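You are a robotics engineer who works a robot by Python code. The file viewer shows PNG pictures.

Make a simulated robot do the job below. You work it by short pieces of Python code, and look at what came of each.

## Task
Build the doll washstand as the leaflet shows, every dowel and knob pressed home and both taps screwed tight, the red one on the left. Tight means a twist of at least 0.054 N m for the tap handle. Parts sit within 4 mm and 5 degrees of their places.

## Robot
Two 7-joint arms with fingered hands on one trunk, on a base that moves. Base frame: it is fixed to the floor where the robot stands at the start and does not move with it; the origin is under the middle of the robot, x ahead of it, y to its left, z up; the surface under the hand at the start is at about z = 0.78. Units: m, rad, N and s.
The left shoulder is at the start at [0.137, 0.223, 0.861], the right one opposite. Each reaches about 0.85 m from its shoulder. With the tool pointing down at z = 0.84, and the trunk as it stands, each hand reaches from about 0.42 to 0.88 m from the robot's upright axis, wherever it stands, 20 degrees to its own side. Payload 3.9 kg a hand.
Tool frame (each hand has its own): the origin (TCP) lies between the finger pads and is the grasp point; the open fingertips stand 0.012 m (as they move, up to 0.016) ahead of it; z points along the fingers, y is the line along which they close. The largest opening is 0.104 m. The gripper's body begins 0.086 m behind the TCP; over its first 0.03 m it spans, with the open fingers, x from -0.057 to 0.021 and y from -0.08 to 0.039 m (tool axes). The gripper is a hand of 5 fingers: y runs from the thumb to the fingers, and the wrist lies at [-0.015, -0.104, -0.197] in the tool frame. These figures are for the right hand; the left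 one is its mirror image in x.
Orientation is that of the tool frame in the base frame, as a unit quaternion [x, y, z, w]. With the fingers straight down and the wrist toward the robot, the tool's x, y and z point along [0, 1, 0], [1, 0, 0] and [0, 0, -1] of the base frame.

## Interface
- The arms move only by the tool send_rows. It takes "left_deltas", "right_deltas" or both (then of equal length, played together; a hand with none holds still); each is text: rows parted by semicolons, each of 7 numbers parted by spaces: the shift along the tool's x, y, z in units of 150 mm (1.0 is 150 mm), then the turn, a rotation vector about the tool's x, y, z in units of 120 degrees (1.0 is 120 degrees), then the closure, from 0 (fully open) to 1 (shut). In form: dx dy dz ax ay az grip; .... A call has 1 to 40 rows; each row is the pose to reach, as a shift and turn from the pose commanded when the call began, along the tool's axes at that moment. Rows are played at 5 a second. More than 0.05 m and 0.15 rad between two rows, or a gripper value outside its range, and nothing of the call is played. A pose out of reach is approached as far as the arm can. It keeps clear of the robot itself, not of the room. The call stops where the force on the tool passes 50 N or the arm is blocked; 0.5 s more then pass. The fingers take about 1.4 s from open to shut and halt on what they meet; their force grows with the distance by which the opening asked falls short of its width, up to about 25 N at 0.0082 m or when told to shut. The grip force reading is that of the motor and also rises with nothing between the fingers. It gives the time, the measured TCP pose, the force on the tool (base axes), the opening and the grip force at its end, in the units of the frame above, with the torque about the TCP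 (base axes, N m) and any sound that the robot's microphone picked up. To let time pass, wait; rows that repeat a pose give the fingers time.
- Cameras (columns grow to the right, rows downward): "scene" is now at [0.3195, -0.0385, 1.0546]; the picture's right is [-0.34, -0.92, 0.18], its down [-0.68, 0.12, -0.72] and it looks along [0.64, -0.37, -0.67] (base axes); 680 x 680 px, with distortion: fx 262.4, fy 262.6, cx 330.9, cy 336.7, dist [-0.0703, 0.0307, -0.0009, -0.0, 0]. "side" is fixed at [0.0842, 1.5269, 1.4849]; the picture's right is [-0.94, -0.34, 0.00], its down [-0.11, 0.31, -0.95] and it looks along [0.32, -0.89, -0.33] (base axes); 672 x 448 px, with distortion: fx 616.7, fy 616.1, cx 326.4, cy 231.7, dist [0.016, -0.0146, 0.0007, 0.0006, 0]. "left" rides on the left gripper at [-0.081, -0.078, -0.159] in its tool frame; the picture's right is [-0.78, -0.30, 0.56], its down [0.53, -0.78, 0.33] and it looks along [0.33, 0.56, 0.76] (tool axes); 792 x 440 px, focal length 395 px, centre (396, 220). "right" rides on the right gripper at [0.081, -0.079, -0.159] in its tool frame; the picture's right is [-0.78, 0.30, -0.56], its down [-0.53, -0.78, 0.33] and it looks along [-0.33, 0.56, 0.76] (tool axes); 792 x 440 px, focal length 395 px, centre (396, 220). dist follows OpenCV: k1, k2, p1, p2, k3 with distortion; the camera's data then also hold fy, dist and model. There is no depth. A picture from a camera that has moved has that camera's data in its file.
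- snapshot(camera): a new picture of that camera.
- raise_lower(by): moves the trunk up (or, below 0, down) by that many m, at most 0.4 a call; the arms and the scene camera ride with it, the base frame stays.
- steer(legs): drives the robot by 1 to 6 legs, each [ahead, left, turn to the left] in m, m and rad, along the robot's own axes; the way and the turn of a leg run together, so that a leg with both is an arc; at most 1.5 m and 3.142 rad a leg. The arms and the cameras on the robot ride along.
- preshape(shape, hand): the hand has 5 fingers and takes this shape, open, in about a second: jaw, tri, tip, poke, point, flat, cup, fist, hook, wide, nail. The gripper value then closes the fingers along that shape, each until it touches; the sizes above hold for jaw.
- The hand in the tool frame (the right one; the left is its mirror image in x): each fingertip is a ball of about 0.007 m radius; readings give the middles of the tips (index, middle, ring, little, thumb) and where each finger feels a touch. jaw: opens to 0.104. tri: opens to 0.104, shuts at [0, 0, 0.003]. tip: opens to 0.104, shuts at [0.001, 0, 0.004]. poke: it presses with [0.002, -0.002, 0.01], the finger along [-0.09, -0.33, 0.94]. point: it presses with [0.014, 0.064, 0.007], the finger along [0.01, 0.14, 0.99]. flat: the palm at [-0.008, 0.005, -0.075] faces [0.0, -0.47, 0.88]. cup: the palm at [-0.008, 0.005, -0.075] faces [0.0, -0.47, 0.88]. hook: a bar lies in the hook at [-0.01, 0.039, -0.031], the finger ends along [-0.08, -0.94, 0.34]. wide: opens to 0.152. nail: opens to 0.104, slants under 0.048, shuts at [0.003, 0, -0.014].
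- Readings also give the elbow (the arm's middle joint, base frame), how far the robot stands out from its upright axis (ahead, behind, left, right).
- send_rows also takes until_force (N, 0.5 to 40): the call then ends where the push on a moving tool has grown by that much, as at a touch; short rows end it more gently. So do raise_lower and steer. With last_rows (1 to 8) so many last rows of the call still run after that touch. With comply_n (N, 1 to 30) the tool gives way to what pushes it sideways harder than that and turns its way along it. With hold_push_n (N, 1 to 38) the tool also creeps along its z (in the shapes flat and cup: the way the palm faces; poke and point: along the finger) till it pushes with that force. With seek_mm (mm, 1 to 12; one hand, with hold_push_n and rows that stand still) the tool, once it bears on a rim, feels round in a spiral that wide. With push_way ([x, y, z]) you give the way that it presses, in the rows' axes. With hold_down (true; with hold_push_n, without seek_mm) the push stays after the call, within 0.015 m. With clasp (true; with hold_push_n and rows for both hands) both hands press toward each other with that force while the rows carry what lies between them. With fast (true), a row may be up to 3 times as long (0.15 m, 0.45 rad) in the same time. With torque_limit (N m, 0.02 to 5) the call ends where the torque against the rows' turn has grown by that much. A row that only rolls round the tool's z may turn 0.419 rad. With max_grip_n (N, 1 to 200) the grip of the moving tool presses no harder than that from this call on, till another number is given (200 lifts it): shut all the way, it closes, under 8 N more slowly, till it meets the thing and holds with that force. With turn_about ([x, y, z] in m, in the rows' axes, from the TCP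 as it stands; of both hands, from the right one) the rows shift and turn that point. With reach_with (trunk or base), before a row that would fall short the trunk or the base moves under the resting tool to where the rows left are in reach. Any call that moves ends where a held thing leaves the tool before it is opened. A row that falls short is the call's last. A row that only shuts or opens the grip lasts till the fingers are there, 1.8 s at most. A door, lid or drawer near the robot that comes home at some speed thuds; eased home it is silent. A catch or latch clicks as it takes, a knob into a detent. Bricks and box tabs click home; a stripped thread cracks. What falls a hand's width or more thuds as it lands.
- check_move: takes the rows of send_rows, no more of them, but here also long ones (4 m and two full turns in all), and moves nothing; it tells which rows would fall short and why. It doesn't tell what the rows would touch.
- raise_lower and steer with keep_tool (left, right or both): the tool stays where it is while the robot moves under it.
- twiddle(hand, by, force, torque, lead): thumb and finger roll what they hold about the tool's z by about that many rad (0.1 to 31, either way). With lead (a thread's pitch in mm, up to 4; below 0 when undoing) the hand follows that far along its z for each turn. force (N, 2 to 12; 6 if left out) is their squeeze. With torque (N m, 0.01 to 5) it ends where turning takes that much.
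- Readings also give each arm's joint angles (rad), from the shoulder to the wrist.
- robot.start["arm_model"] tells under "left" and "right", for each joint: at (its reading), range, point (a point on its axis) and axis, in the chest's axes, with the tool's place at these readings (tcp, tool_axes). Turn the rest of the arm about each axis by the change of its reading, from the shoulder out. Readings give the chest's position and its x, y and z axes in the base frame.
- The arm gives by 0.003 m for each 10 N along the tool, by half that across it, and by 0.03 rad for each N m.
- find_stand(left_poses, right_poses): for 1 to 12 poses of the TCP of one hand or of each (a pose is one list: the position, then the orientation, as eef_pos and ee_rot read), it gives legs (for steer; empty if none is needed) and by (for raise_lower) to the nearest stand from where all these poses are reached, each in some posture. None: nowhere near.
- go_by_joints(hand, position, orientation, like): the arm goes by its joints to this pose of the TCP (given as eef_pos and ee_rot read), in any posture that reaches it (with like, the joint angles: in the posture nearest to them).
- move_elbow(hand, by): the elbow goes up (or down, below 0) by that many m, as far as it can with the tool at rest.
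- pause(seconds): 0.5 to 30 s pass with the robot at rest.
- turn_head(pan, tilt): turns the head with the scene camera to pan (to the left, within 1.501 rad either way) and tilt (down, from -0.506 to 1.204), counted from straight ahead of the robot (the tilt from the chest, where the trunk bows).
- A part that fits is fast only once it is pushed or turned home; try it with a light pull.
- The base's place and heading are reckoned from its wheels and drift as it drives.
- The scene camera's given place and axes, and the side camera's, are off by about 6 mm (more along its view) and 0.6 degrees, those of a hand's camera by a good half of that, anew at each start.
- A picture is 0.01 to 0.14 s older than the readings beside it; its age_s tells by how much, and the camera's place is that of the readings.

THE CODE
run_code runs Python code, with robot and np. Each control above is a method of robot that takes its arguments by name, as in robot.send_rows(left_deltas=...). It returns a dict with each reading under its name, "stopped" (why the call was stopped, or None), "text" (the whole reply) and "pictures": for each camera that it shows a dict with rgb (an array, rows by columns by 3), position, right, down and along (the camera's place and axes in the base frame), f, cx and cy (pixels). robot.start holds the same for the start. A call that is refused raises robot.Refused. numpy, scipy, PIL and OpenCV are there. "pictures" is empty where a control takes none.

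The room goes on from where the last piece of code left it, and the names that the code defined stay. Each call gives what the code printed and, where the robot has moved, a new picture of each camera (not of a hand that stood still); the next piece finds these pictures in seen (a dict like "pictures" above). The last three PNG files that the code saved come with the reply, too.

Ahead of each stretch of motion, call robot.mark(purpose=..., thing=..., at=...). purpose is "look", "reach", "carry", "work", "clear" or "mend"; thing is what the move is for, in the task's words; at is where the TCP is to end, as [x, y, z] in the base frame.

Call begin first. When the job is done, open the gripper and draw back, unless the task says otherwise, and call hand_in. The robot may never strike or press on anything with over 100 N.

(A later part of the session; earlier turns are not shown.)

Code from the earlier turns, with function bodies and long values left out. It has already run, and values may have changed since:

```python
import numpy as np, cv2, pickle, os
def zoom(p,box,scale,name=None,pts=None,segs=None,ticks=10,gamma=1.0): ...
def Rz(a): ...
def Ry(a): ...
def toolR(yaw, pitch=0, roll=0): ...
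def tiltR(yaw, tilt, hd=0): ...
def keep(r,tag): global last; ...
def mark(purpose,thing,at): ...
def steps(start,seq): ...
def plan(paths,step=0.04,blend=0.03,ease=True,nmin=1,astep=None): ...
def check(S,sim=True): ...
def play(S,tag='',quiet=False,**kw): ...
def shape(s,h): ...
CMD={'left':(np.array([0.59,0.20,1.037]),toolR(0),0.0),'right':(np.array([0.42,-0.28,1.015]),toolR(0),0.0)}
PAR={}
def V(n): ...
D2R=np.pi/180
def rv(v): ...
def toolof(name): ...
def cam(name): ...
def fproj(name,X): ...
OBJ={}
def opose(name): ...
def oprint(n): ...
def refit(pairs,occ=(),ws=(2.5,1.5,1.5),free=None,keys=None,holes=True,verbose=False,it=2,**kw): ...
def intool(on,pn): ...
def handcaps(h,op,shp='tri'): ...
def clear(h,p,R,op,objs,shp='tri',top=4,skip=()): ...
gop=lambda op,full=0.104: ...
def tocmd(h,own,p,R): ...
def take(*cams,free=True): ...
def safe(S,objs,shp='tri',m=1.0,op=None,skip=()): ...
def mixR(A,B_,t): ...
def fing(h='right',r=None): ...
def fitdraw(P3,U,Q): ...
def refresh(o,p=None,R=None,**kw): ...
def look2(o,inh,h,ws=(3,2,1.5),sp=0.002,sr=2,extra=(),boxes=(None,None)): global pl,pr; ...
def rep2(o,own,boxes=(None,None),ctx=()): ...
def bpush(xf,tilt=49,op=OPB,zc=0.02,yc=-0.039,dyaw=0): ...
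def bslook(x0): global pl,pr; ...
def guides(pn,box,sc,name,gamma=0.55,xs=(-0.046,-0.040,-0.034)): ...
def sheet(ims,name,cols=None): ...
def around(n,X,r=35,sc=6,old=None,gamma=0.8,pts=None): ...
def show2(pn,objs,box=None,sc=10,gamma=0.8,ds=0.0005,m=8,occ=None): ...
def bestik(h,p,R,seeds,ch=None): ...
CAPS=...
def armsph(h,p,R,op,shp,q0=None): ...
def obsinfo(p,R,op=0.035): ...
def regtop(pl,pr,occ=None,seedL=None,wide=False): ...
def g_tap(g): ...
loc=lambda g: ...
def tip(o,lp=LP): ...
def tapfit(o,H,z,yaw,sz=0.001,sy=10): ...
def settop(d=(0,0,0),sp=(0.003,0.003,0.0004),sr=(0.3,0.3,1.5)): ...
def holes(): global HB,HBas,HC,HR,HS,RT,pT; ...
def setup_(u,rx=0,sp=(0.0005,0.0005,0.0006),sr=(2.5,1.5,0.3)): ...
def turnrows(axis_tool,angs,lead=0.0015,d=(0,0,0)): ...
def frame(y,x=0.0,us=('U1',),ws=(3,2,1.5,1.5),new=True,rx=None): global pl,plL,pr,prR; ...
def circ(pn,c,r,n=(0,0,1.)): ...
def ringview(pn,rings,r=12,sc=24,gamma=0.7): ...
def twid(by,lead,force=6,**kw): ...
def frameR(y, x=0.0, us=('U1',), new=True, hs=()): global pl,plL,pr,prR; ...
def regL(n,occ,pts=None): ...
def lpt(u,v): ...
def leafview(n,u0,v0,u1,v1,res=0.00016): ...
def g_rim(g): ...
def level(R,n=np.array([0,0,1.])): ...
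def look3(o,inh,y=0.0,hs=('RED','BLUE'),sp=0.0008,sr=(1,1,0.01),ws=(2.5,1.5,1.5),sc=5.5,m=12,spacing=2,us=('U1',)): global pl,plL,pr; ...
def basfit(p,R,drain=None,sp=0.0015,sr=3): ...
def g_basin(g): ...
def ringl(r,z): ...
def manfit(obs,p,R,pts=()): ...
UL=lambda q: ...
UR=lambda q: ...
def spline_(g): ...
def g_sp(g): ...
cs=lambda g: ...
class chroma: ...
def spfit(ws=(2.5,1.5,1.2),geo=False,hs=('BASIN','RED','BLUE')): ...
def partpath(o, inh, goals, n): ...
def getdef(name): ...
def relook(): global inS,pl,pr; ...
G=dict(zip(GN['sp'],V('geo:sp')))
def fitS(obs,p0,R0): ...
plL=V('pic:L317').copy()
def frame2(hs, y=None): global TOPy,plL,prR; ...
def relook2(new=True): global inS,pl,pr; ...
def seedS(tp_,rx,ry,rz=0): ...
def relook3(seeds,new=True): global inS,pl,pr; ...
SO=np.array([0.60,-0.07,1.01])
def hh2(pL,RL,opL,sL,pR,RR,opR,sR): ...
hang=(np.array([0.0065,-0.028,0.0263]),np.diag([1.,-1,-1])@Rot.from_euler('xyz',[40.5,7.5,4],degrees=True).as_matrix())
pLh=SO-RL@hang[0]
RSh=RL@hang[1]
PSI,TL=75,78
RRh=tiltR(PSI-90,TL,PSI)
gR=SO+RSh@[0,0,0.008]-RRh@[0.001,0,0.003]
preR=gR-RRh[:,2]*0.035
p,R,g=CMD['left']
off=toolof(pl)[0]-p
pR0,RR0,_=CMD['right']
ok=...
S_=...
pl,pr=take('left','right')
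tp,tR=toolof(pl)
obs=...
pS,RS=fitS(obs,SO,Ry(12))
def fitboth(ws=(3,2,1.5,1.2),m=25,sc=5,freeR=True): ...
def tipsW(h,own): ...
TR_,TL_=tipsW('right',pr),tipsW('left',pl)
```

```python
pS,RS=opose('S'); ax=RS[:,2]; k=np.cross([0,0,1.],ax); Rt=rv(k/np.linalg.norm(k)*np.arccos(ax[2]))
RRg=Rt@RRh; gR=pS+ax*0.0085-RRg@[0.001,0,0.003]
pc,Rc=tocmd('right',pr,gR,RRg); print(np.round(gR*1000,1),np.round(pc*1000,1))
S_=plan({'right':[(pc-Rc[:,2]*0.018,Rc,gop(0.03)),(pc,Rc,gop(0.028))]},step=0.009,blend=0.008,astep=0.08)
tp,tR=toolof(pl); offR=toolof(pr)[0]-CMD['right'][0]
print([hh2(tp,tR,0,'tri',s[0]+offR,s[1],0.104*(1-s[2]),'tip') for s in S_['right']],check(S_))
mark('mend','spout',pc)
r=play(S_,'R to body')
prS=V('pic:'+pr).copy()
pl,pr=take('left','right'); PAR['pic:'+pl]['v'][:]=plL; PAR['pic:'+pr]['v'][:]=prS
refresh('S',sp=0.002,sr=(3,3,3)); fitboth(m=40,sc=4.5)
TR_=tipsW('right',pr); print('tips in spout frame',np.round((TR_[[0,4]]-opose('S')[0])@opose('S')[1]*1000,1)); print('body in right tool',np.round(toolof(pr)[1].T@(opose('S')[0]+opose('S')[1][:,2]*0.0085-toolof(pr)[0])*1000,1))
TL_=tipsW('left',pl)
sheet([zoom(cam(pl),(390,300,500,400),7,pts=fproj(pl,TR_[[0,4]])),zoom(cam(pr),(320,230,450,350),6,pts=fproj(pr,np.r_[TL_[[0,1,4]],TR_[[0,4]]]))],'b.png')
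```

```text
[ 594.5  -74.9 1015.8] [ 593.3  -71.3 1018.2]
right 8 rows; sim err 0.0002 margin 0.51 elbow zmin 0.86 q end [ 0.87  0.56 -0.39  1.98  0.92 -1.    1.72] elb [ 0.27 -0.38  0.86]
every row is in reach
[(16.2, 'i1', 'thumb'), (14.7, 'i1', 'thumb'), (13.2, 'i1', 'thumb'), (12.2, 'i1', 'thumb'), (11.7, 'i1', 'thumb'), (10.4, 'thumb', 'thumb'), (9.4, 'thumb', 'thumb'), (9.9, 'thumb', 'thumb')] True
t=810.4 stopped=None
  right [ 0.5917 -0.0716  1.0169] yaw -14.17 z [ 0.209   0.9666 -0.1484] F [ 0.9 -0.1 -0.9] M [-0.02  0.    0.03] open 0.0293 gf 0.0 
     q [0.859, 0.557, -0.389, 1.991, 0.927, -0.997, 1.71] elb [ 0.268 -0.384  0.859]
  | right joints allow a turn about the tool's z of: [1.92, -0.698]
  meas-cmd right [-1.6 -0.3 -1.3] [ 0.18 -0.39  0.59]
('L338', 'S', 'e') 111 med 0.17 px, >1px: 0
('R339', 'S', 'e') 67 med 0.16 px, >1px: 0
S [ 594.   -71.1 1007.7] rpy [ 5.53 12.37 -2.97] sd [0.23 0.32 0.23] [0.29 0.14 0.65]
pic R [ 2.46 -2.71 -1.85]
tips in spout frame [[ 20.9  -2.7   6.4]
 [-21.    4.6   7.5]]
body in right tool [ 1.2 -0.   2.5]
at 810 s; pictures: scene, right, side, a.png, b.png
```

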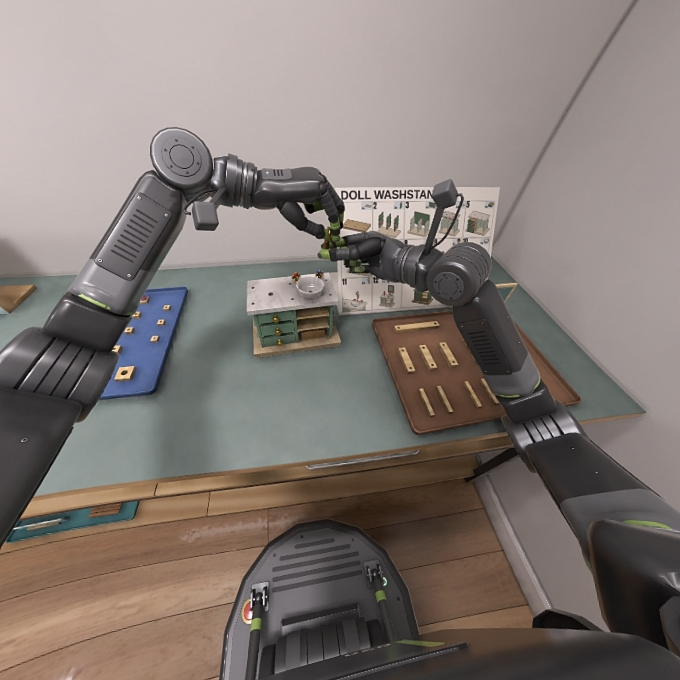

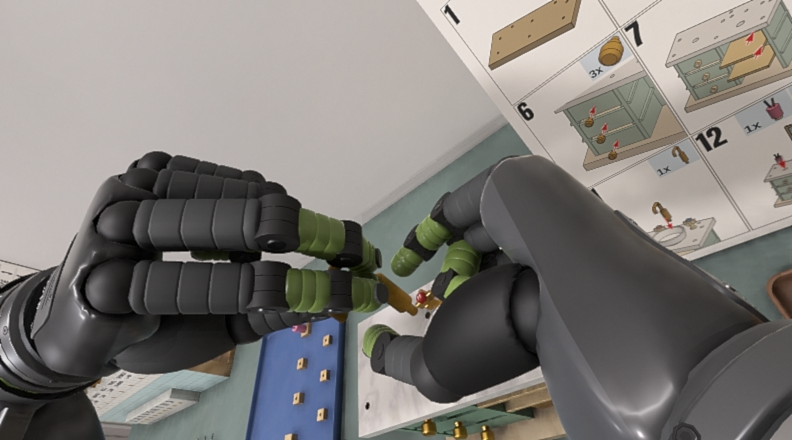

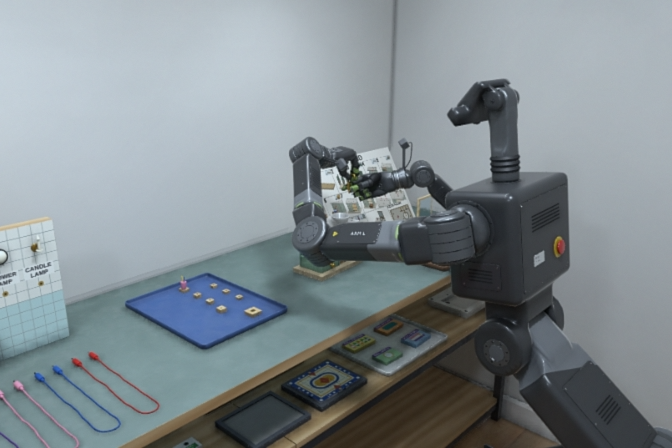

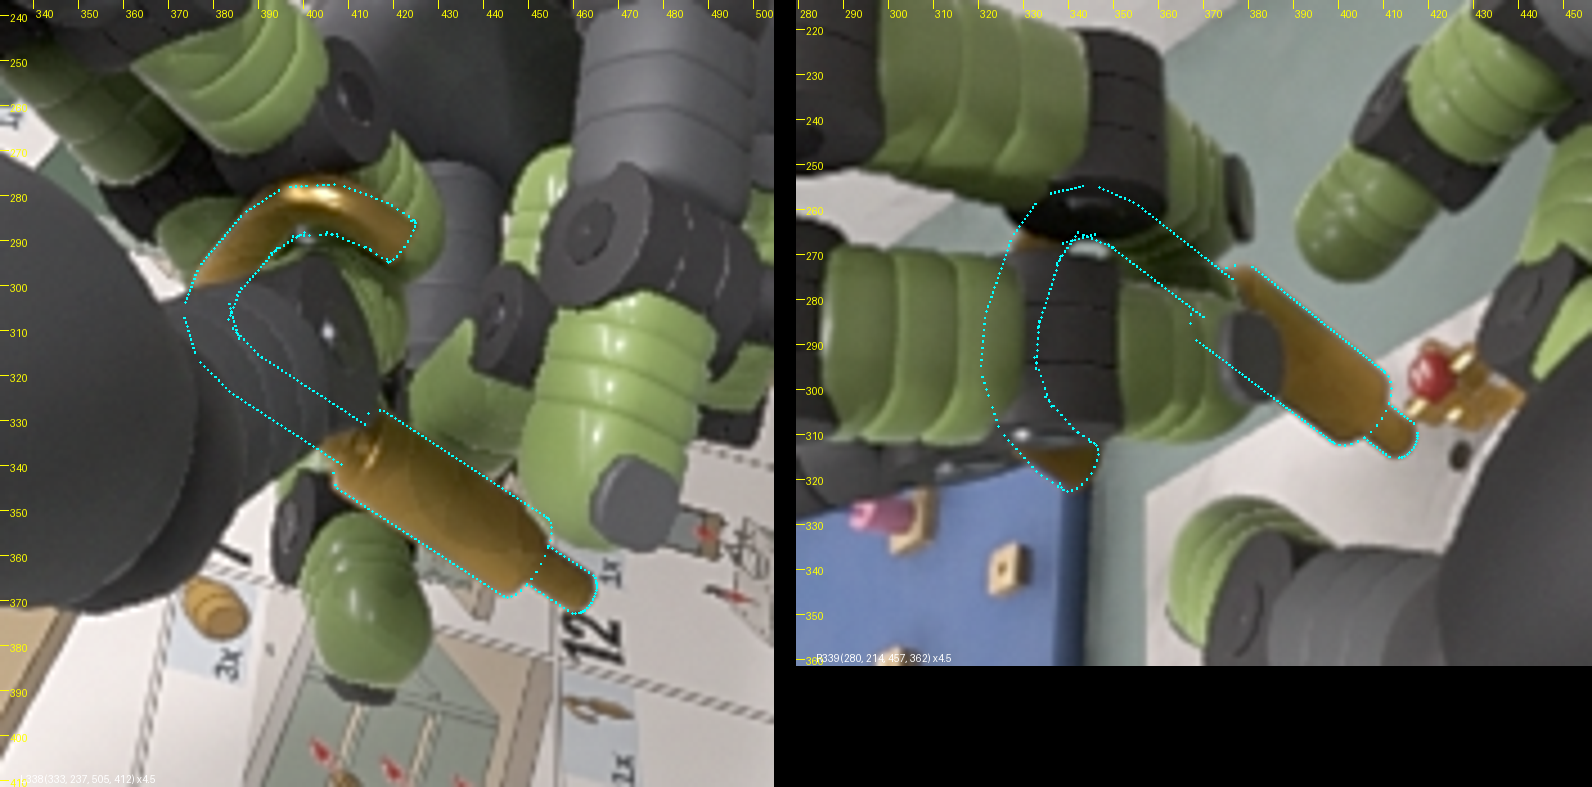

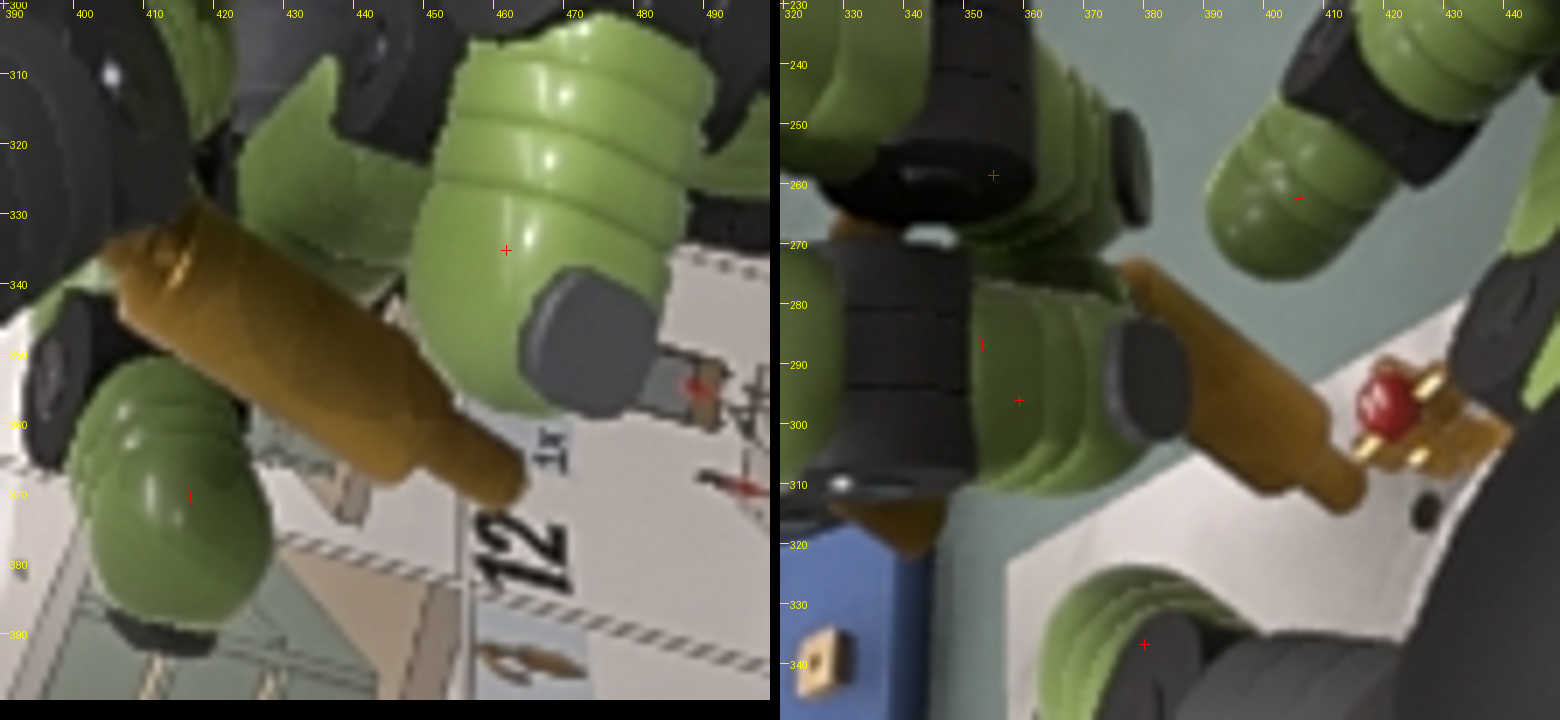

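```python
pc,Rc,g=CMD['right']; pc2=pc-Rc[:,2]*0.0012+ax*0.002
r=play({'right':[(pc2,Rc,gop(0.02)),(pc2,Rc,gop(0.02))]},'R adj',quiet=True,max_grip_n=7)
r=play({'right':[(pc2,Rc,1.0)]},'R close',max_grip_n=7); fing('right'); fing('left')
prS=V('pic:'+pr).copy()
pl,pr=take('left','right'); PAR['pic:'+pl]['v'][:]=plL; PAR['pic:'+pr]['v'][:]=prS
refresh('S',sp=0.002,sr=(3,3,3)); fitboth(m=40,sc=4.5)
inSR=intool('S',pr); print(inSR[0]*1000,inSR[1].round(2))
```

```text
t=812.8 stopped=None
  right [ 0.5924 -0.0714  1.0191] yaw -14.29 z [ 0.2106  0.9659 -0.1504] F [0.3 0.1 0.1] M [-0.02 -0.02  0.  ] open 0.0077 gf 7.4 
     q [0.864, 0.559, -0.387, 1.991, 0.93, -1.002, 1.712] elb [ 0.265 -0.384  0.862]
  | left_mean force: [0.07, -0.08, -0.21]
  | right_mean force: [-0.03, 0.12, -0.17]
  | right_touch: [[0.001, 0.0053, 0.0019], -, -, -, [0.0, -0.0043, 0.0004]]
  | right joints allow a turn about the tool's z of: [1.92, -0.698]
  meas-cmd right [-1.   1.2 -1.2] [ 0.06 -0.4   0.5 ]
   i [ 602.5  -69.8 1018.1] tool [1.7 9.4 3.9] touch-mid W [-4.5 -1.   0.5]
   m [ 576.8 -121.4 1020.6] tool [ -7.2  -3.  -51.8] touch-mid W None
   t [ 583.2  -67.4 1021.3] tool [  0.2 -10.1   1.6] touch-mid W [ 5.2 -2.6 -1.3]
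   i [ 578.9  -82.8 1045.9] tool [-8.3  4.1  3.2] touch-mid W None
   m [ 596.1  -82.7 1048.7] tool [9.1 5.  2.7] touch-mid W None
   t [ 586.9  -75.3 1043.6] tool [-0.3 -3.6  1.7] touch-mid W None
('L340', 'S', 'e') 64 med 0.16 px, >1px: 5
('R341', 'S', 'e') 22 med 0.13 px, >1px: 0
S [ 593.8  -72.6 1007.7] rpy [ 3.61 12.48 -3.42] sd [0.31 0.46 0.32] [0.46 0.2  1.05]
pic R [ 1.83 -3.61 -1.23]
[-9.7668  0.7231  4.553 ] [[ 0.03  0.17  0.98]
 [ 0.98 -0.19  0.  ]
 [ 0.19  0.97 -0.18]]
at 813 s; pictures: scene, right, side, a.png
```

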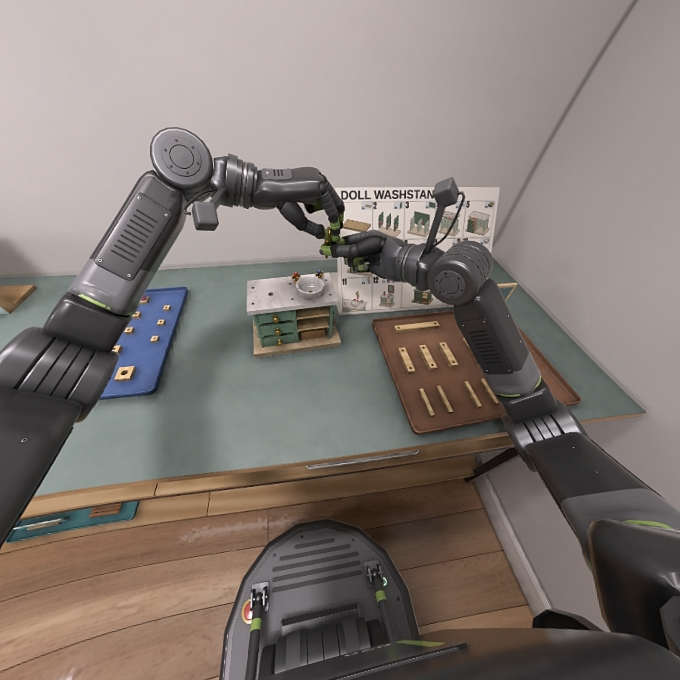

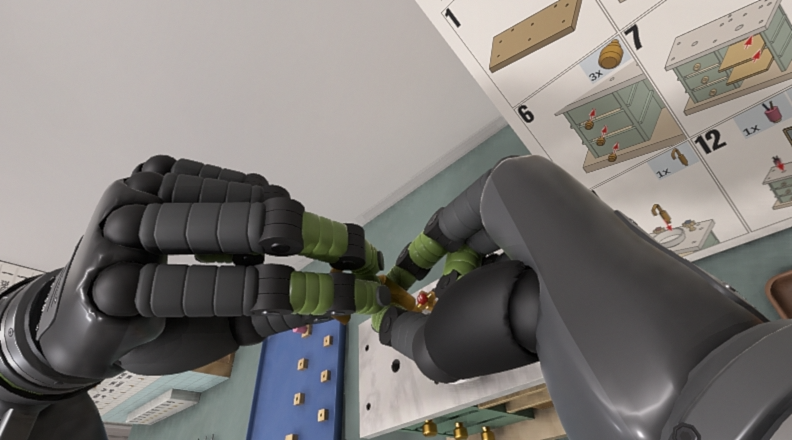

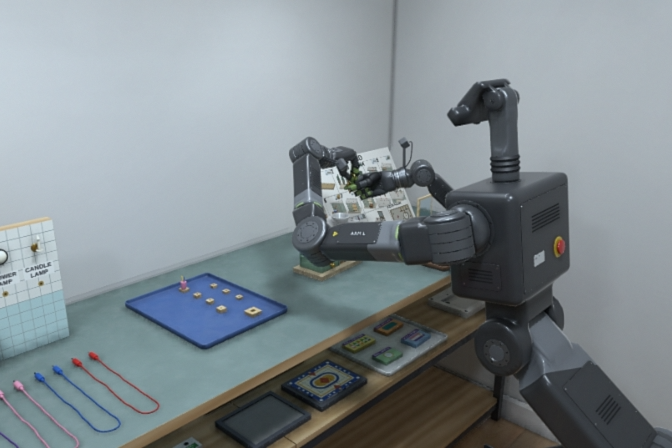

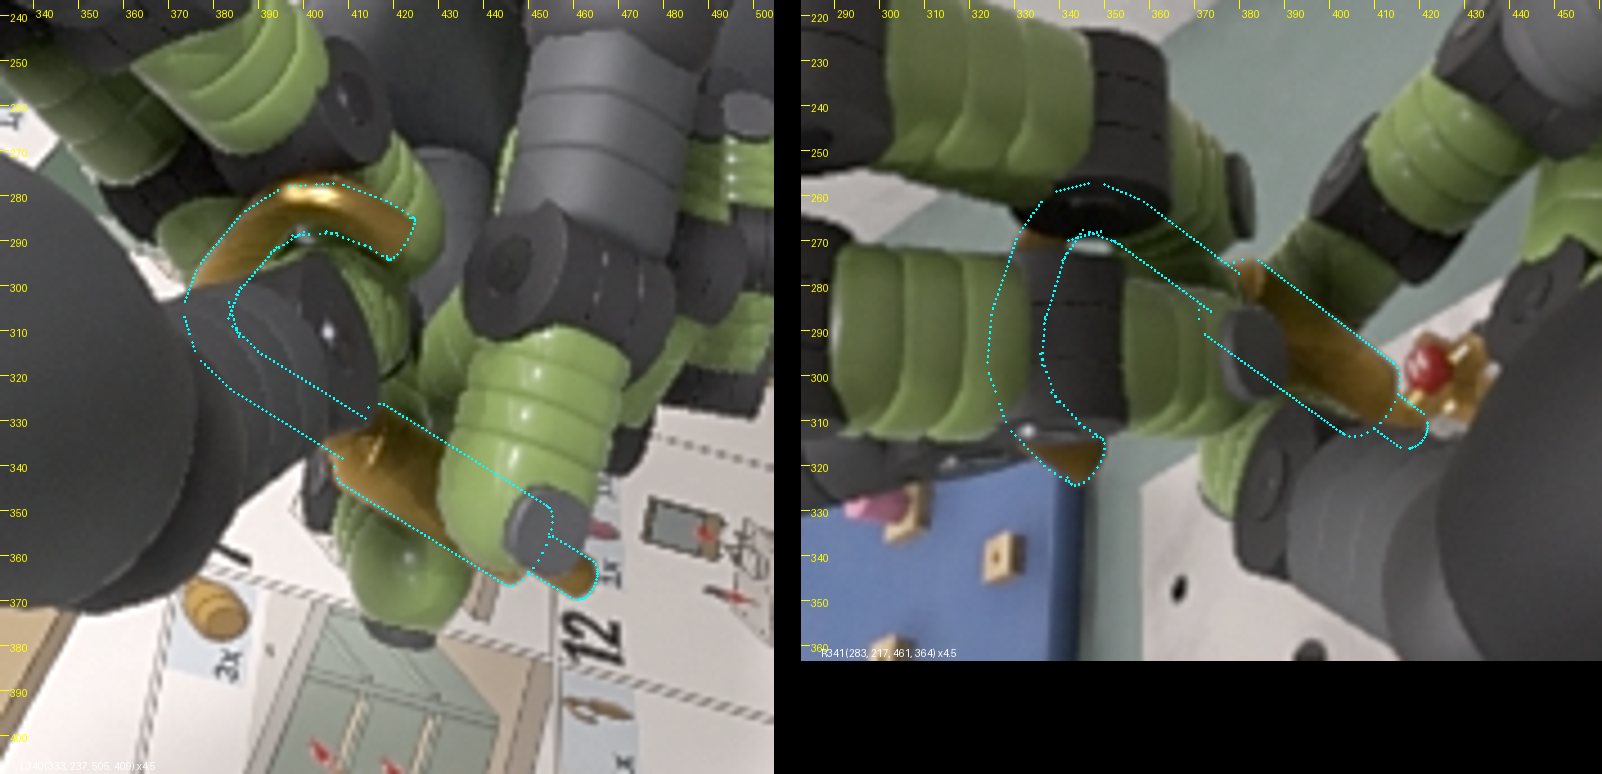

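```python
def spcaps(p,R):
    P=spline_(G); X=[np.linspace(a,b,5) for a,b in zip(P,P[1:])]; X=np.concatenate(X); r_=np.full(len(X),G['r'])
    Bd=np.linspace([0,0,0.003],[0,0,G['hb']-0.003],6); return np.r_[X,Bd]@R.T+p,np.r_[r_,np.full(6,G['rb'])]
def hs_(h,p,R,op,shp,pS,RS):
    A,ra,na=handcaps(h,op,shp); A=A@R.T+p; X,rs=spcaps(pS,RS); D=np.linalg.norm(A[:,None]-X[None],axis=2)-ra[:,None]-rs[None]; i,j=np.unravel_index(D.argmin(),D.shape); return round(float(D[i,j])*1000,1),str(na[i])
pS,RS=opose('S'); tp,tR=toolof(pl); tpR,tRR=toolof(pr)
print(hs_('left',tp,tR,0,'tri',pS,RS))
for op in (0.012,0.016,0.02):
    print('op',op,hs_('left',tp,tR,op,'tri',pS,RS),hh2(tp,tR,op,'tri',tpR,tRR,0.008,'tip'))
    for dy in (0,0.2,0.4,0.6):
        d=np.array([0.1,dy,1]); 
        print('  ',dy,min(hs_('left',tp+d*t,tR,op,'tri',pS,RS) for t in np.linspace(0.003,0.035,10)))
```

```text
(-0.1, 'thumb')
op 0.012 (0.6, 'thumb') (1.9, 'thumb', 'thumb')
   0 (-3.2, 'thumb')
   0.2 (0.2, 'thumb')
   0.4 (2.0, 'thumb')
   0.6 (0.9, 'i1')
op 0.016 (0.7, 'thumb') (1.1, 'thumb', 'thumb')
   0 (-1.6, 'thumb')
   0.2 (2.0, 'thumb')
   0.4 (2.8, 'thumb')
   0.6 (2.8, 'i1')
op 0.02 (1.0, 'thumb') (0.6, 'thumb', 'thumb')
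   0 (-0.1, 'thumb')
   0.2 (3.0, 'thumb')
   0.4 (3.4, 'thumb')
   0.6 (3.8, 'thumb')
at 813 s; pictures: none, as the robot has not moved
```

```python
p,R,g=CMD['left']; offL=tp-p
pivot=tpR+tRR@[0.001,0,0.002]; dR=Rz(3)@RS.T; pS2=pivot+dR@(pS-pivot); RS2=Rz(3)
pR2,RR2=tocmd('right',pr,pivot+dR@(tpR-pivot),dR@tRR)
RLt=toolR(-87); preL=pS2+[0,0,0.030+0.042]
pc,Rc,_=CMD['right']
SL=plan({'left':[(p+np.array([0,0.45,1])*0.024,R,gop(0.022)),(preL-offL,RLt,gop(0.04))]},step=0.010,blend=0.012,astep=0.11)['left']
n=len(SL); print(n)
SR=[]
for i in range(n):
    t=np.clip((i+1-4)/(n-4),0,1); t=t*t*(3-2*t); SR.append((pc+(pR2-pc)*t,mixR(Rc,RR2,t),1.0))
offR=tpR-pc
for a,b in zip(SL,SR):
    Rb=b[1]@Rc.T@tRR; print(np.round((a[0]-p)*1000),round(0.104*(1-a[2]),3),hs_('left',a[0]+offL,a[1],max(0.014,0.104*(1-a[2])),'tri',b[0]+offR+Rb@inSR[0],Rb@inSR[1]),hh2(a[0]+offL,a[1],max(0.014,0.104*(1-a[2])),'tri',b[0]+offR,b[1],0.008,'tip'))
print(hh2(preL,RLt,0.104,'tip',pR2+offR,RR2,0.008,'tip'),hs_('left',preL,RLt,0.104,'tip',pS2,RS2),check({'left':SL,'right':SR}))
```

```text
21
[0. 2. 5.] 0.004 (3.6, 'thumb') (6.3, 'thumb', 'thumb')
[ 0.  6. 14.] 0.012 (3.5, 'i1') (15.6, 'thumb', 'thumb')
[ 0. 10. 23.] 0.021 (10.4, 'thumb') (24.7, 'thumb', 'thumb')
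[ 0. 10. 25.] 0.023 (12.1, 'thumb') (26.8, 'thumb', 'thumb')
[ 1. 10. 25.] 0.024 (12.8, 'thumb') (27.8, 'thumb', 'thumb')
[ 1. 10. 26.] 0.025 (13.4, 'thumb') (28.8, 'thumb', 'thumb')
[ 2.  9. 26.] 0.026 (14.1, 'thumb') (30.0, 'thumb', 'thumb')
[ 2.  9. 26.] 0.027 (14.7, 'thumb') (31.2, 'thumb', 'thumb')
[ 2.  8. 27.] 0.029 (15.5, 'thumb') (32.5, 'thumb', 'thumb')
[ 3.  8. 27.] 0.03 (16.2, 'thumb') (33.8, 'thumb', 'thumb')
[ 3.  8. 28.] 0.031 (17.0, 'thumb') (35.3, 'thumb', 'thumb')
[ 3.  7. 28.] 0.032 (17.7, 'thumb') (36.7, 'thumb', 'thumb')
[ 4.  7. 29.] 0.033 (18.6, 'thumb') (38.2, 'thumb', 'thumb')
[ 4.  6. 29.] 0.034 (19.5, 'thumb') (39.5, 'i1', 'thumb3')
[ 5.  6. 30.] 0.035 (20.5, 'thumb') (39.6, 'i1', 'thumb3')
[ 5.  6. 30.] 0.036 (21.5, 'thumb') (39.6, 'i1', 'thumb3')
[ 5.  5. 31.] 0.037 (22.6, 'thumb') (39.3, 'm1', 'i3')
[ 6.  5. 31.] 0.038 (23.7, 'thumb') (38.0, 'm1', 'i3')
[ 6.  5. 32.] 0.039 (24.2, 'i1') (37.0, 'm1', 'i3')
[ 6.  4. 32.] 0.04 (24.5, 'i1') (36.3, 'm1', 'i3')
[ 6.  4. 32.] 0.04 (24.7, 'i1') (35.9, 'm1', 'i3')
left 21 rows; sim err 0.0002 margin 0.34 elbow zmin 1.00 q end [ 1.92 -0.06 -1.    0.67  1.69 -1.59 -0.69] elb [0.39 0.19 1.14]
right 21 rows; sim err 0.0001 margin 0.54 elbow zmin 0.86 q end [ 0.86  0.59 -0.41  1.91  1.09 -0.81  1.36] elb [ 0.26 -0.39  0.86]
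every row is in reach
(21.0, 'i1', 'palm') (53.4, 'i1') True
at 813 s; pictures: scene, side
```

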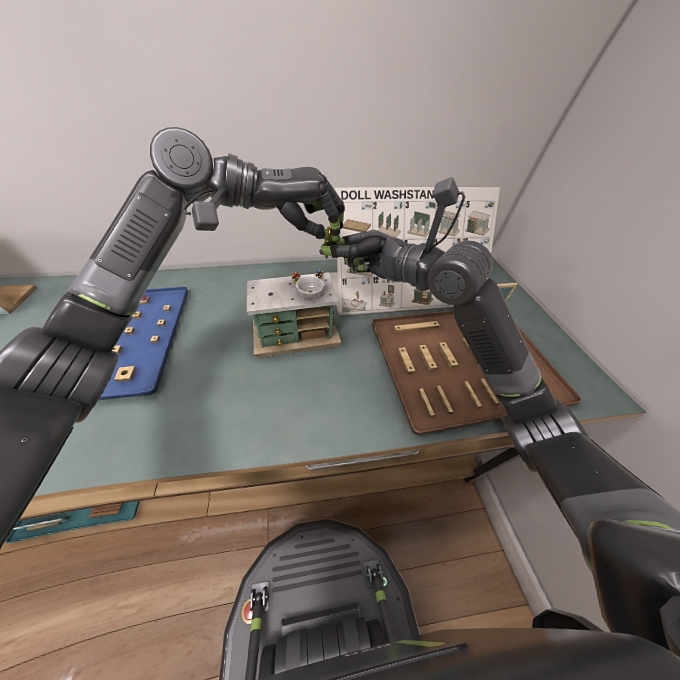

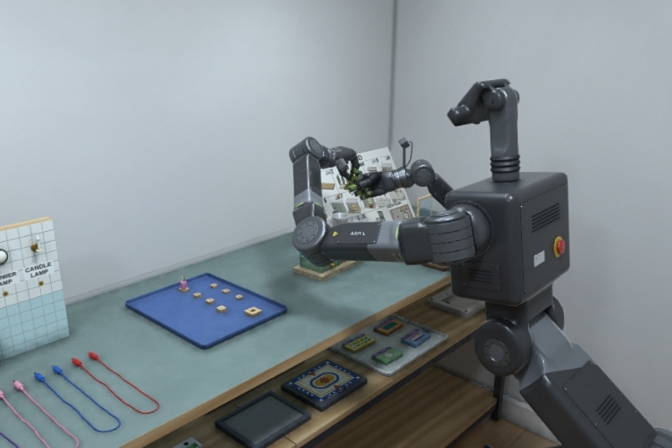

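```python
mark('mend','spout',preL)
r=play({'left':[(p,R,gop(0.014))]},'L open',quiet=True)
d=np.array([0,0.45,1]); pe=p+d*0.024
SL=[(p+d*z,R,gop(o)) for z,o in ((0.003,0.016),(0.009,0.019),(0.017,0.022),(0.024,0.025))]; SR=[(pc,Rc,1.0)]*4
for t in np.linspace(0,1,8)[1:]:
    s=t*t*(3-2*t); s2=1-(1-t)**2
    SL.append((pe+(preL-offL-pe)*s2,mixR(R,RLt,s),gop(0.025+0.03*t))); SR.append((pc+(pR2-pc)*s,mixR(Rc,RR2,s),1.0))
print(steps(CMD['left'],SL))
r=play({'left':SL,'right':SR},'L out'); fing('right')
shape('tip','left')
prS=V('pic:'+pr).copy()
pl,pr=take('left','right'); PAR['pic:'+pl]['v'][:]=plL; PAR['pic:'+pr]['v'][:]=prS
tp,tR=toolof(pr); refresh('S',tp+tR@inSR[0],tR@inSR[1],sp=0.002,sr=(3,3,3)); fitboth(m=40,sc=4.5)
```

```text
(np.float64(0.008772684879784533), 0.1336926847227382)
t=815.3 stopped=stopped in row 4 (right hand): the held thing left the tool; the commanded pose is now the measured one
  left [ 0.5873 -0.0726  1.0587] yaw -92.15 z [ 0.1062 -0.5606 -0.8212] F [0.1 0.1 0.5] M [0.01 0.02 0.01] open 0.026 gf 0.1 
     q [1.477, 0.223, -0.744, 1.264, 1.789, -1.168, -0.759] elb [0.389 0.289 0.998]
  right [ 0.5931 -0.0719  1.0188] yaw -14.37 z [ 0.2118  0.9657 -0.15  ] F [-0.7  0.9  0.1] M [0.03 0.03 0.01] open 0.0063 gf 6.8 
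     q [0.866, 0.557, -0.387, 1.99, 0.93, -1.002, 1.712] elb [ 0.266 -0.384  0.862]
  | left joints allow a turn about the tool's z of: [1.047, -3.491]
  | right joints allow a turn about the tool's z of: [1.92, -0.698]
  | heard: thud
  | stopped in row 4 (right hand): the held thing left the tool; the commanded pose is now the measured one
  meas-cmd left [0. 0. 0.] [0. 0. 0.]
  meas-cmd right [0. 0. 0.] [0. 0. 0.]
   i [ 597.6  -70.4 1019.3] tool [1.8 3.8 2.3] touch-mid W None
   m [ 576.7 -129.5 1019.5] tool [ -8.9  -1.7 -59.2] touch-mid W None
   t [ 588.7  -69.5 1021. ] tool [ 1.2 -5.2  1.1] touch-mid W None
left tip 0.0965 [[-0.0003, 0.0573, 0.0028], [0.0095, -0.0055, -0.042], [0.0251, -0.006, -0.055], [0.0362, -0.0083, -0.0622], [-0.0001, -0.0591, 0.0017]]
('L342', 'S', 'e') 47 med 0.41 px, >1px: 3
('R343', 'S', 'e') 17 med 0.64 px, >1px: 1
S [ 593.9  -73.  1007.2] rpy [ 3.15 13.55 -3.21] sd [0.61 0.78 0.44] [0.4  0.41 0.75]
pic R [ 2.36 -4.37 -0.85]
at 817 s; pictures: scene, right, left, side, a.png
```

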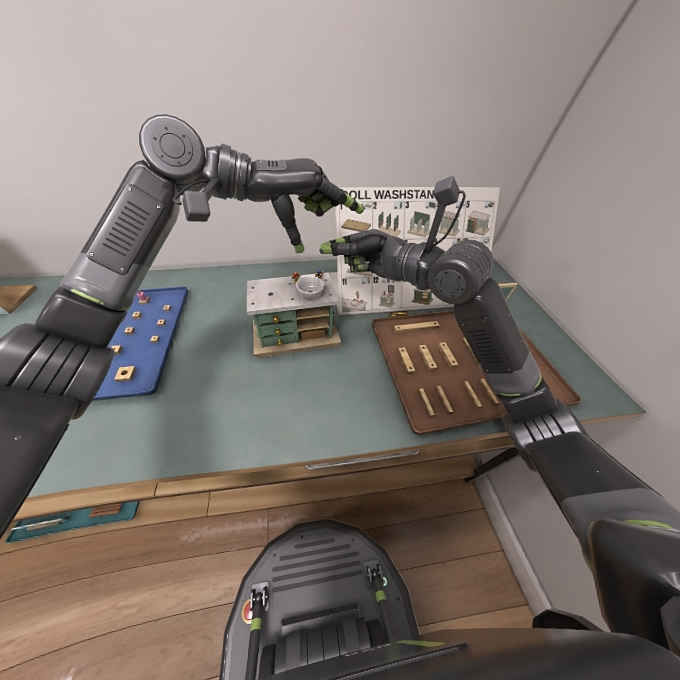

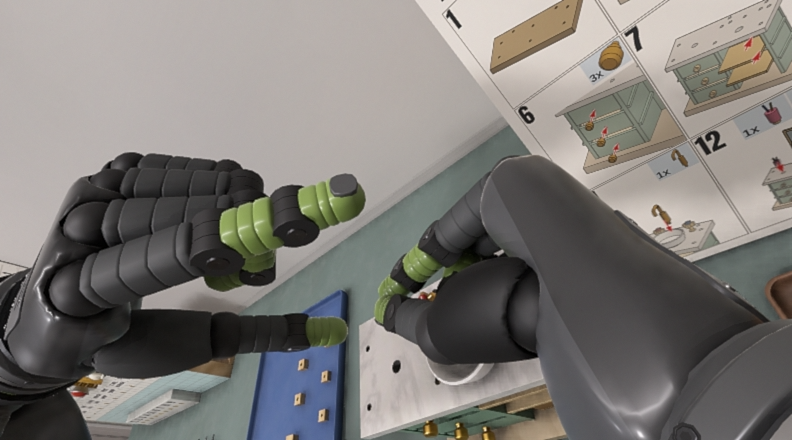

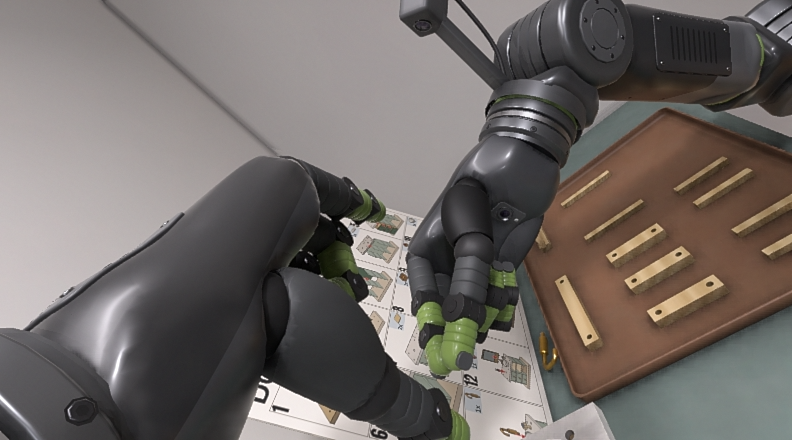

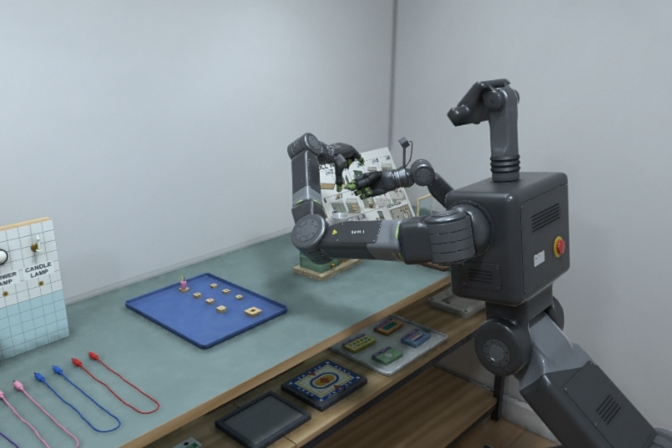

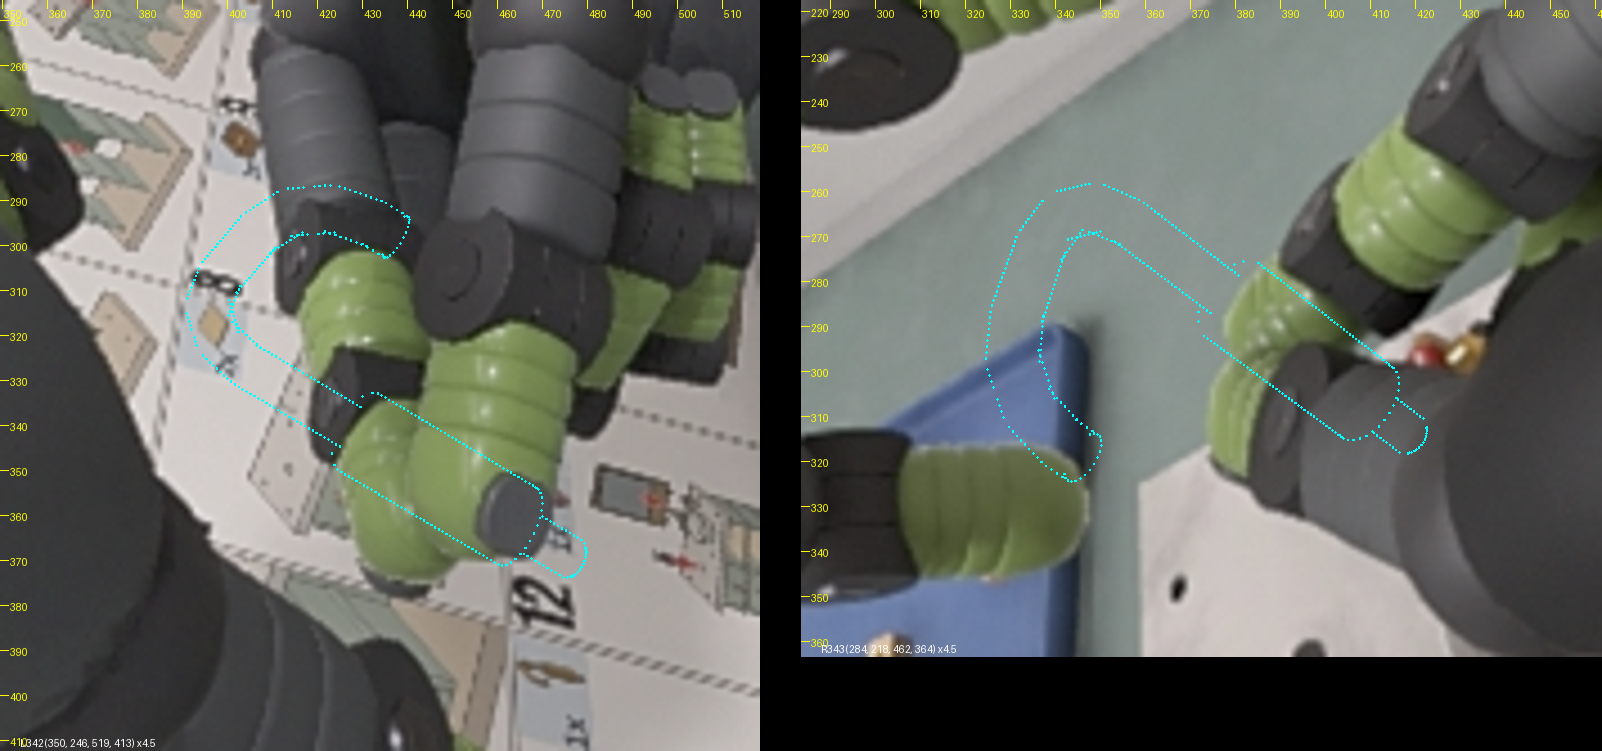

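```python
sc_=take('scene')
sheet([zoom(cam(pl),(510,300,600,400),8,gamma=0.8),zoom(cam(sc_),(365,285,435,345),12,gamma=0.8)],'a.png')
zoom(cam(sc_),(235,260,355,365),9,'b.png',gamma=0.8)
print(CAPS.keys() if isinstance(CAPS,dict) else type(CAPS)); print([ (k,OBJ[k]['geo']) for k in OBJ])
for k in ('leaf','mirr','cup'): print(k,CAPS[k])
```

```text
dict_keys(['red', 'blue', 'cup', 'spout', 'basin', 'leaf', 'mirr', 't1'])
[('board0', 'board'), ('board', 'board'), ('u1', 'up'), ('u2', 'up'), ('u3', 'up'), ('bk', 'back'), ('h', 'shelf'), ('U1', 'up'), ('U2', 'up'), ('board_1', 'board'), ('U3', 'up'), ('board_2', 'board'), ('BK', 'back'), ('tp', 'top'), ('board_3', 'board'), ('s2', 'shelf'), ('s1', 'shelf'), ('bs', 'bask'), ('mr', 'mir'), ('tp2', 'top'), ('s2b', 'shelf'), ('board_4', 'board'), ('TOP', 'top'), ('d1', 'dr'), ('d2', 'dr'), ('d3', 'dr'), ('p_k1', 'pt'), ('p_k2', 'pt'), ('p_k3', 'pt'), ('p_red', 'pt'), ('p_blue', 'pt'), ('p_redbase', 'pt'), ('p_bluebase', 'pt'), ('p_cuptop', 'pt'), ('p_brushY', 'pt'), ('p_brushB', 'pt'), ('p_spcyl', 'pt'), ('p_spbend', 'pt'), ('p_spbend2', 'pt'), ('p_spnoz', 'pt'), ('p_drain', 'pt'), ('D1', 'dr'), ('ds', 'dr'), ('hA', 'dr'), ('hB', 'dr'), ('D2', 'dr'), ('d1b', 'dr'), ('D3', 'dr'), ('Hk1', 'khold'), ('Kk1', 'knob'), ('Hk2', 'khold'), ('Kk2', 'knob'), ('Hk3', 'khold'), ('Kk3', 'knob'), ('BKv', 'back'), ('K1', 'knob'), ('K2', 'knob'), ('K3', 'knob'), ('s2c', 'shelf'), ('S2', 'shelf'), ('board_5', 'board'), ('S1', 'shelf'), ('hr0', 'thold'), ('tr0', 'tap'), ('HR', 'thold'), ('TR', 'tap'), ('HB', 'thold'), ('TB', 'tap'), ('T1', 'tap'), ('RED', 'tap'), ('T2', 'tap'), ('BLUE', 'tap'), ('BA', 'basin'), ('RIM', 'rim'), ('BAa', 'basin'), ('BAb', 'basin'), ('BAc', 'basin'), ('BASIN', 'basin'), ('HS_', 'shold'), ('SP', 'sp'), ('S', 'sp')]
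leaf [(array([ 0.8011, -0.1203,  1.0413]), array([ 0.6597, -0.1136,  0.7834]), 0.006), (array([ 0.8003, -0.1321,  1.0414]), array([ 0.659 , -0.1253,  0.7835]), 0.006), (array([ 0.7996, -0.1438,  1.0415]), array([ 0.6582, -0.1371,  0.7836]), 0.006), (array([ 0.7988, -0.1556,  1.0417]), array([ 0.6574, -0.1488,  0.7837]), 0.006), (array([ 0.7981, -0.1673,  1.0418]), array([ 0.6567, -0.1606,  0.7838]), 0.006), (array([ 0.7973, -0.1791,  1.0419]), array([ 0.6559, -0.1723,  0.7839]), 0.006), (array([ 0.7965, -0.1908,  1.042 ]), array([ 0.6551, -0.1841,  0.7841]), 0.006), (array([ 0.7958, -0.2026,  1.0421]), array([ 0.6544, -0.1959,  0.7842]), 0.006), (array([ 0.795 , -0.2143,  1.0422]), array([ 0.6536, -0.2076,  0.7843]), 0.006), (array([ 0.7943, -0.2261,  1.0423]), array([ 0.6529, -0.2194,  0.7844]), 0.006), (array([ 0.7935, -0.2378,  1.0424]), array([ 0.6521, -0.2311,  0.7845]), 0.006), (array([ 0.7927, -0.2496,  1.0425]), array([ 0.6513, -0.2429,  0.7846]), 0.006), (array([ 0.792 , -0.2613,  1.0426]), array([ 0.6506, -0.2546,  0.7847]), 0.006), (array([ 0.7912, -0.2731,  1.0428]), array([ 0.6498, -0.2664,  0.7848]), 0.006), (array([ 0.7905, -0.2849,  1.0429]), array([ 0.6491, -0.2781,  0.7849]), 0.006), (array([ 0.7897, -0.2966,  1.043 ]), array([ 0.6483, -0.2899,  0.785 ]), 0.006), (array([ 0.7889, -0.3084,  1.0431]), array([ 0.6475, -0.3016,  0.7852]), 0.006), (array([ 0.7882, -0.3201,  1.0432]), array([ 0.6468, -0.3134,  0.7853]), 0.006), (array([ 0.7874, -0.3319,  1.0433]), array([ 0.646 , -0.3251,  0.7854]), 0.006), (array([ 0.7866, -0.3436,  1.0434]), array([ 0.6453, -0.3369,  0.7855]), 0.006), (array([ 0.7859, -0.3554,  1.0435]), array([ 0.6445, -0.3486,  0.7856]), 0.006), (array([ 0.7851, -0.3671,  1.0436]), array([ 0.6437, -0.3604,  0.7857]), 0.006), (array([ 0.7844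, -0.3789,  1.0437]), array([ 0.643 , -0.3721,  0.7858]), 0.006), (array([ 0.7836, -0.3906,  1.0438]), array([ 0.6422, -0.3839,  0.7859]), 0.006), (array([ 0.7828, -0.4024,  1.044 ]), array([ 0.6415, -0.3956,  0.786 ]), 0.006), (array([ 0.7821, -0.4141,  1.0441]), array([ 0.6407, -0.4074,  0.7861]), 0.006), (array([ 0.7813, -0.4259,  1.0442]), array([ 0.6399, -0.4191,  0.7863]), 0.006), (array([ 0.7806, -0.4376,  1.0443]), array([ 0.6392, -0.4309,  0.7864]), 0.006), (array([ 0.7798, -0.4494,  1.0444]), array([ 0.6384, -0.4426,  0.7865]), 0.006), (array([ 0.779 , -0.4611,  1.0445]), array([ 0.6377, -0.4544,  0.7866]), 0.006), (array([ 0.7783, -0.4729,  1.0446]), array([ 0.6369, -0.4661,  0.7867]), 0.006), (array([ 0.7775, -0.4846,  1.0447]), array([ 0.6361, -0.4779,  0.7868]), 0.006), (array([ 0.7768, -0.4964,  1.0448]), array([ 0.6354, -0.4896,  0.7869]), 0.006), (array([ 0.776 , -0.5081,  1.0449]), array([ 0.6346, -0.5014,  0.787 ]), 0.006), (array([ 0.7752, -0.5199,  1.0451]), array([ 0.6339, -0.5131,  0.7871]), 0.006)]
mirr [(array([ 0.59 , -0.535,  0.79 ]), array([ 0.59 , -0.535,  0.905]), 0.008), (array([ 0.59  , -0.5228,  0.79  ]), array([ 0.59  , -0.5228,  0.905 ]), 0.008), (array([ 0.59  , -0.5105,  0.79  ]), array([ 0.59  , -0.5105,  0.905 ]), 0.008), (array([ 0.59  , -0.4983,  0.79  ]), array([ 0.59  , -0.4983,  0.905 ]), 0.008), (array([ 0.59 , -0.486,  0.79 ]), array([ 0.59 , -0.486,  0.905]), 0.008), (array([ 0.59  , -0.4738,  0.79  ]), array([ 0.59  , -0.4738,  0.905 ]), 0.008), (array([ 0.59  , -0.4615,  0.79  ]), array([ 0.59  , -0.4615,  0.905 ]), 0.008), (array([ 0.59  , -0.4493,  0.79  ]), array([ 0.59  , -0.4493,  0.905 ]), 0.008), (array([ 0.59 , -0.437,  0.79 ]), array([ 0.59 , -0.437,  0.905]), 0.008)]
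cup [(array([0.7814, 0.3996, 0.784 ]), array([0.7814, 0.3996, 0.8108]), 0.009), (array([0.7814, 0.3996, 0.8108]), array([0.7868, 0.3999, 0.8263]), 0.002), (array([0.7814, 0.3996, 0.8108]), array([0.7767, 0.3991, 0.8262]), 0.002)]
at 817 s; pictures: a.png, b.png
```

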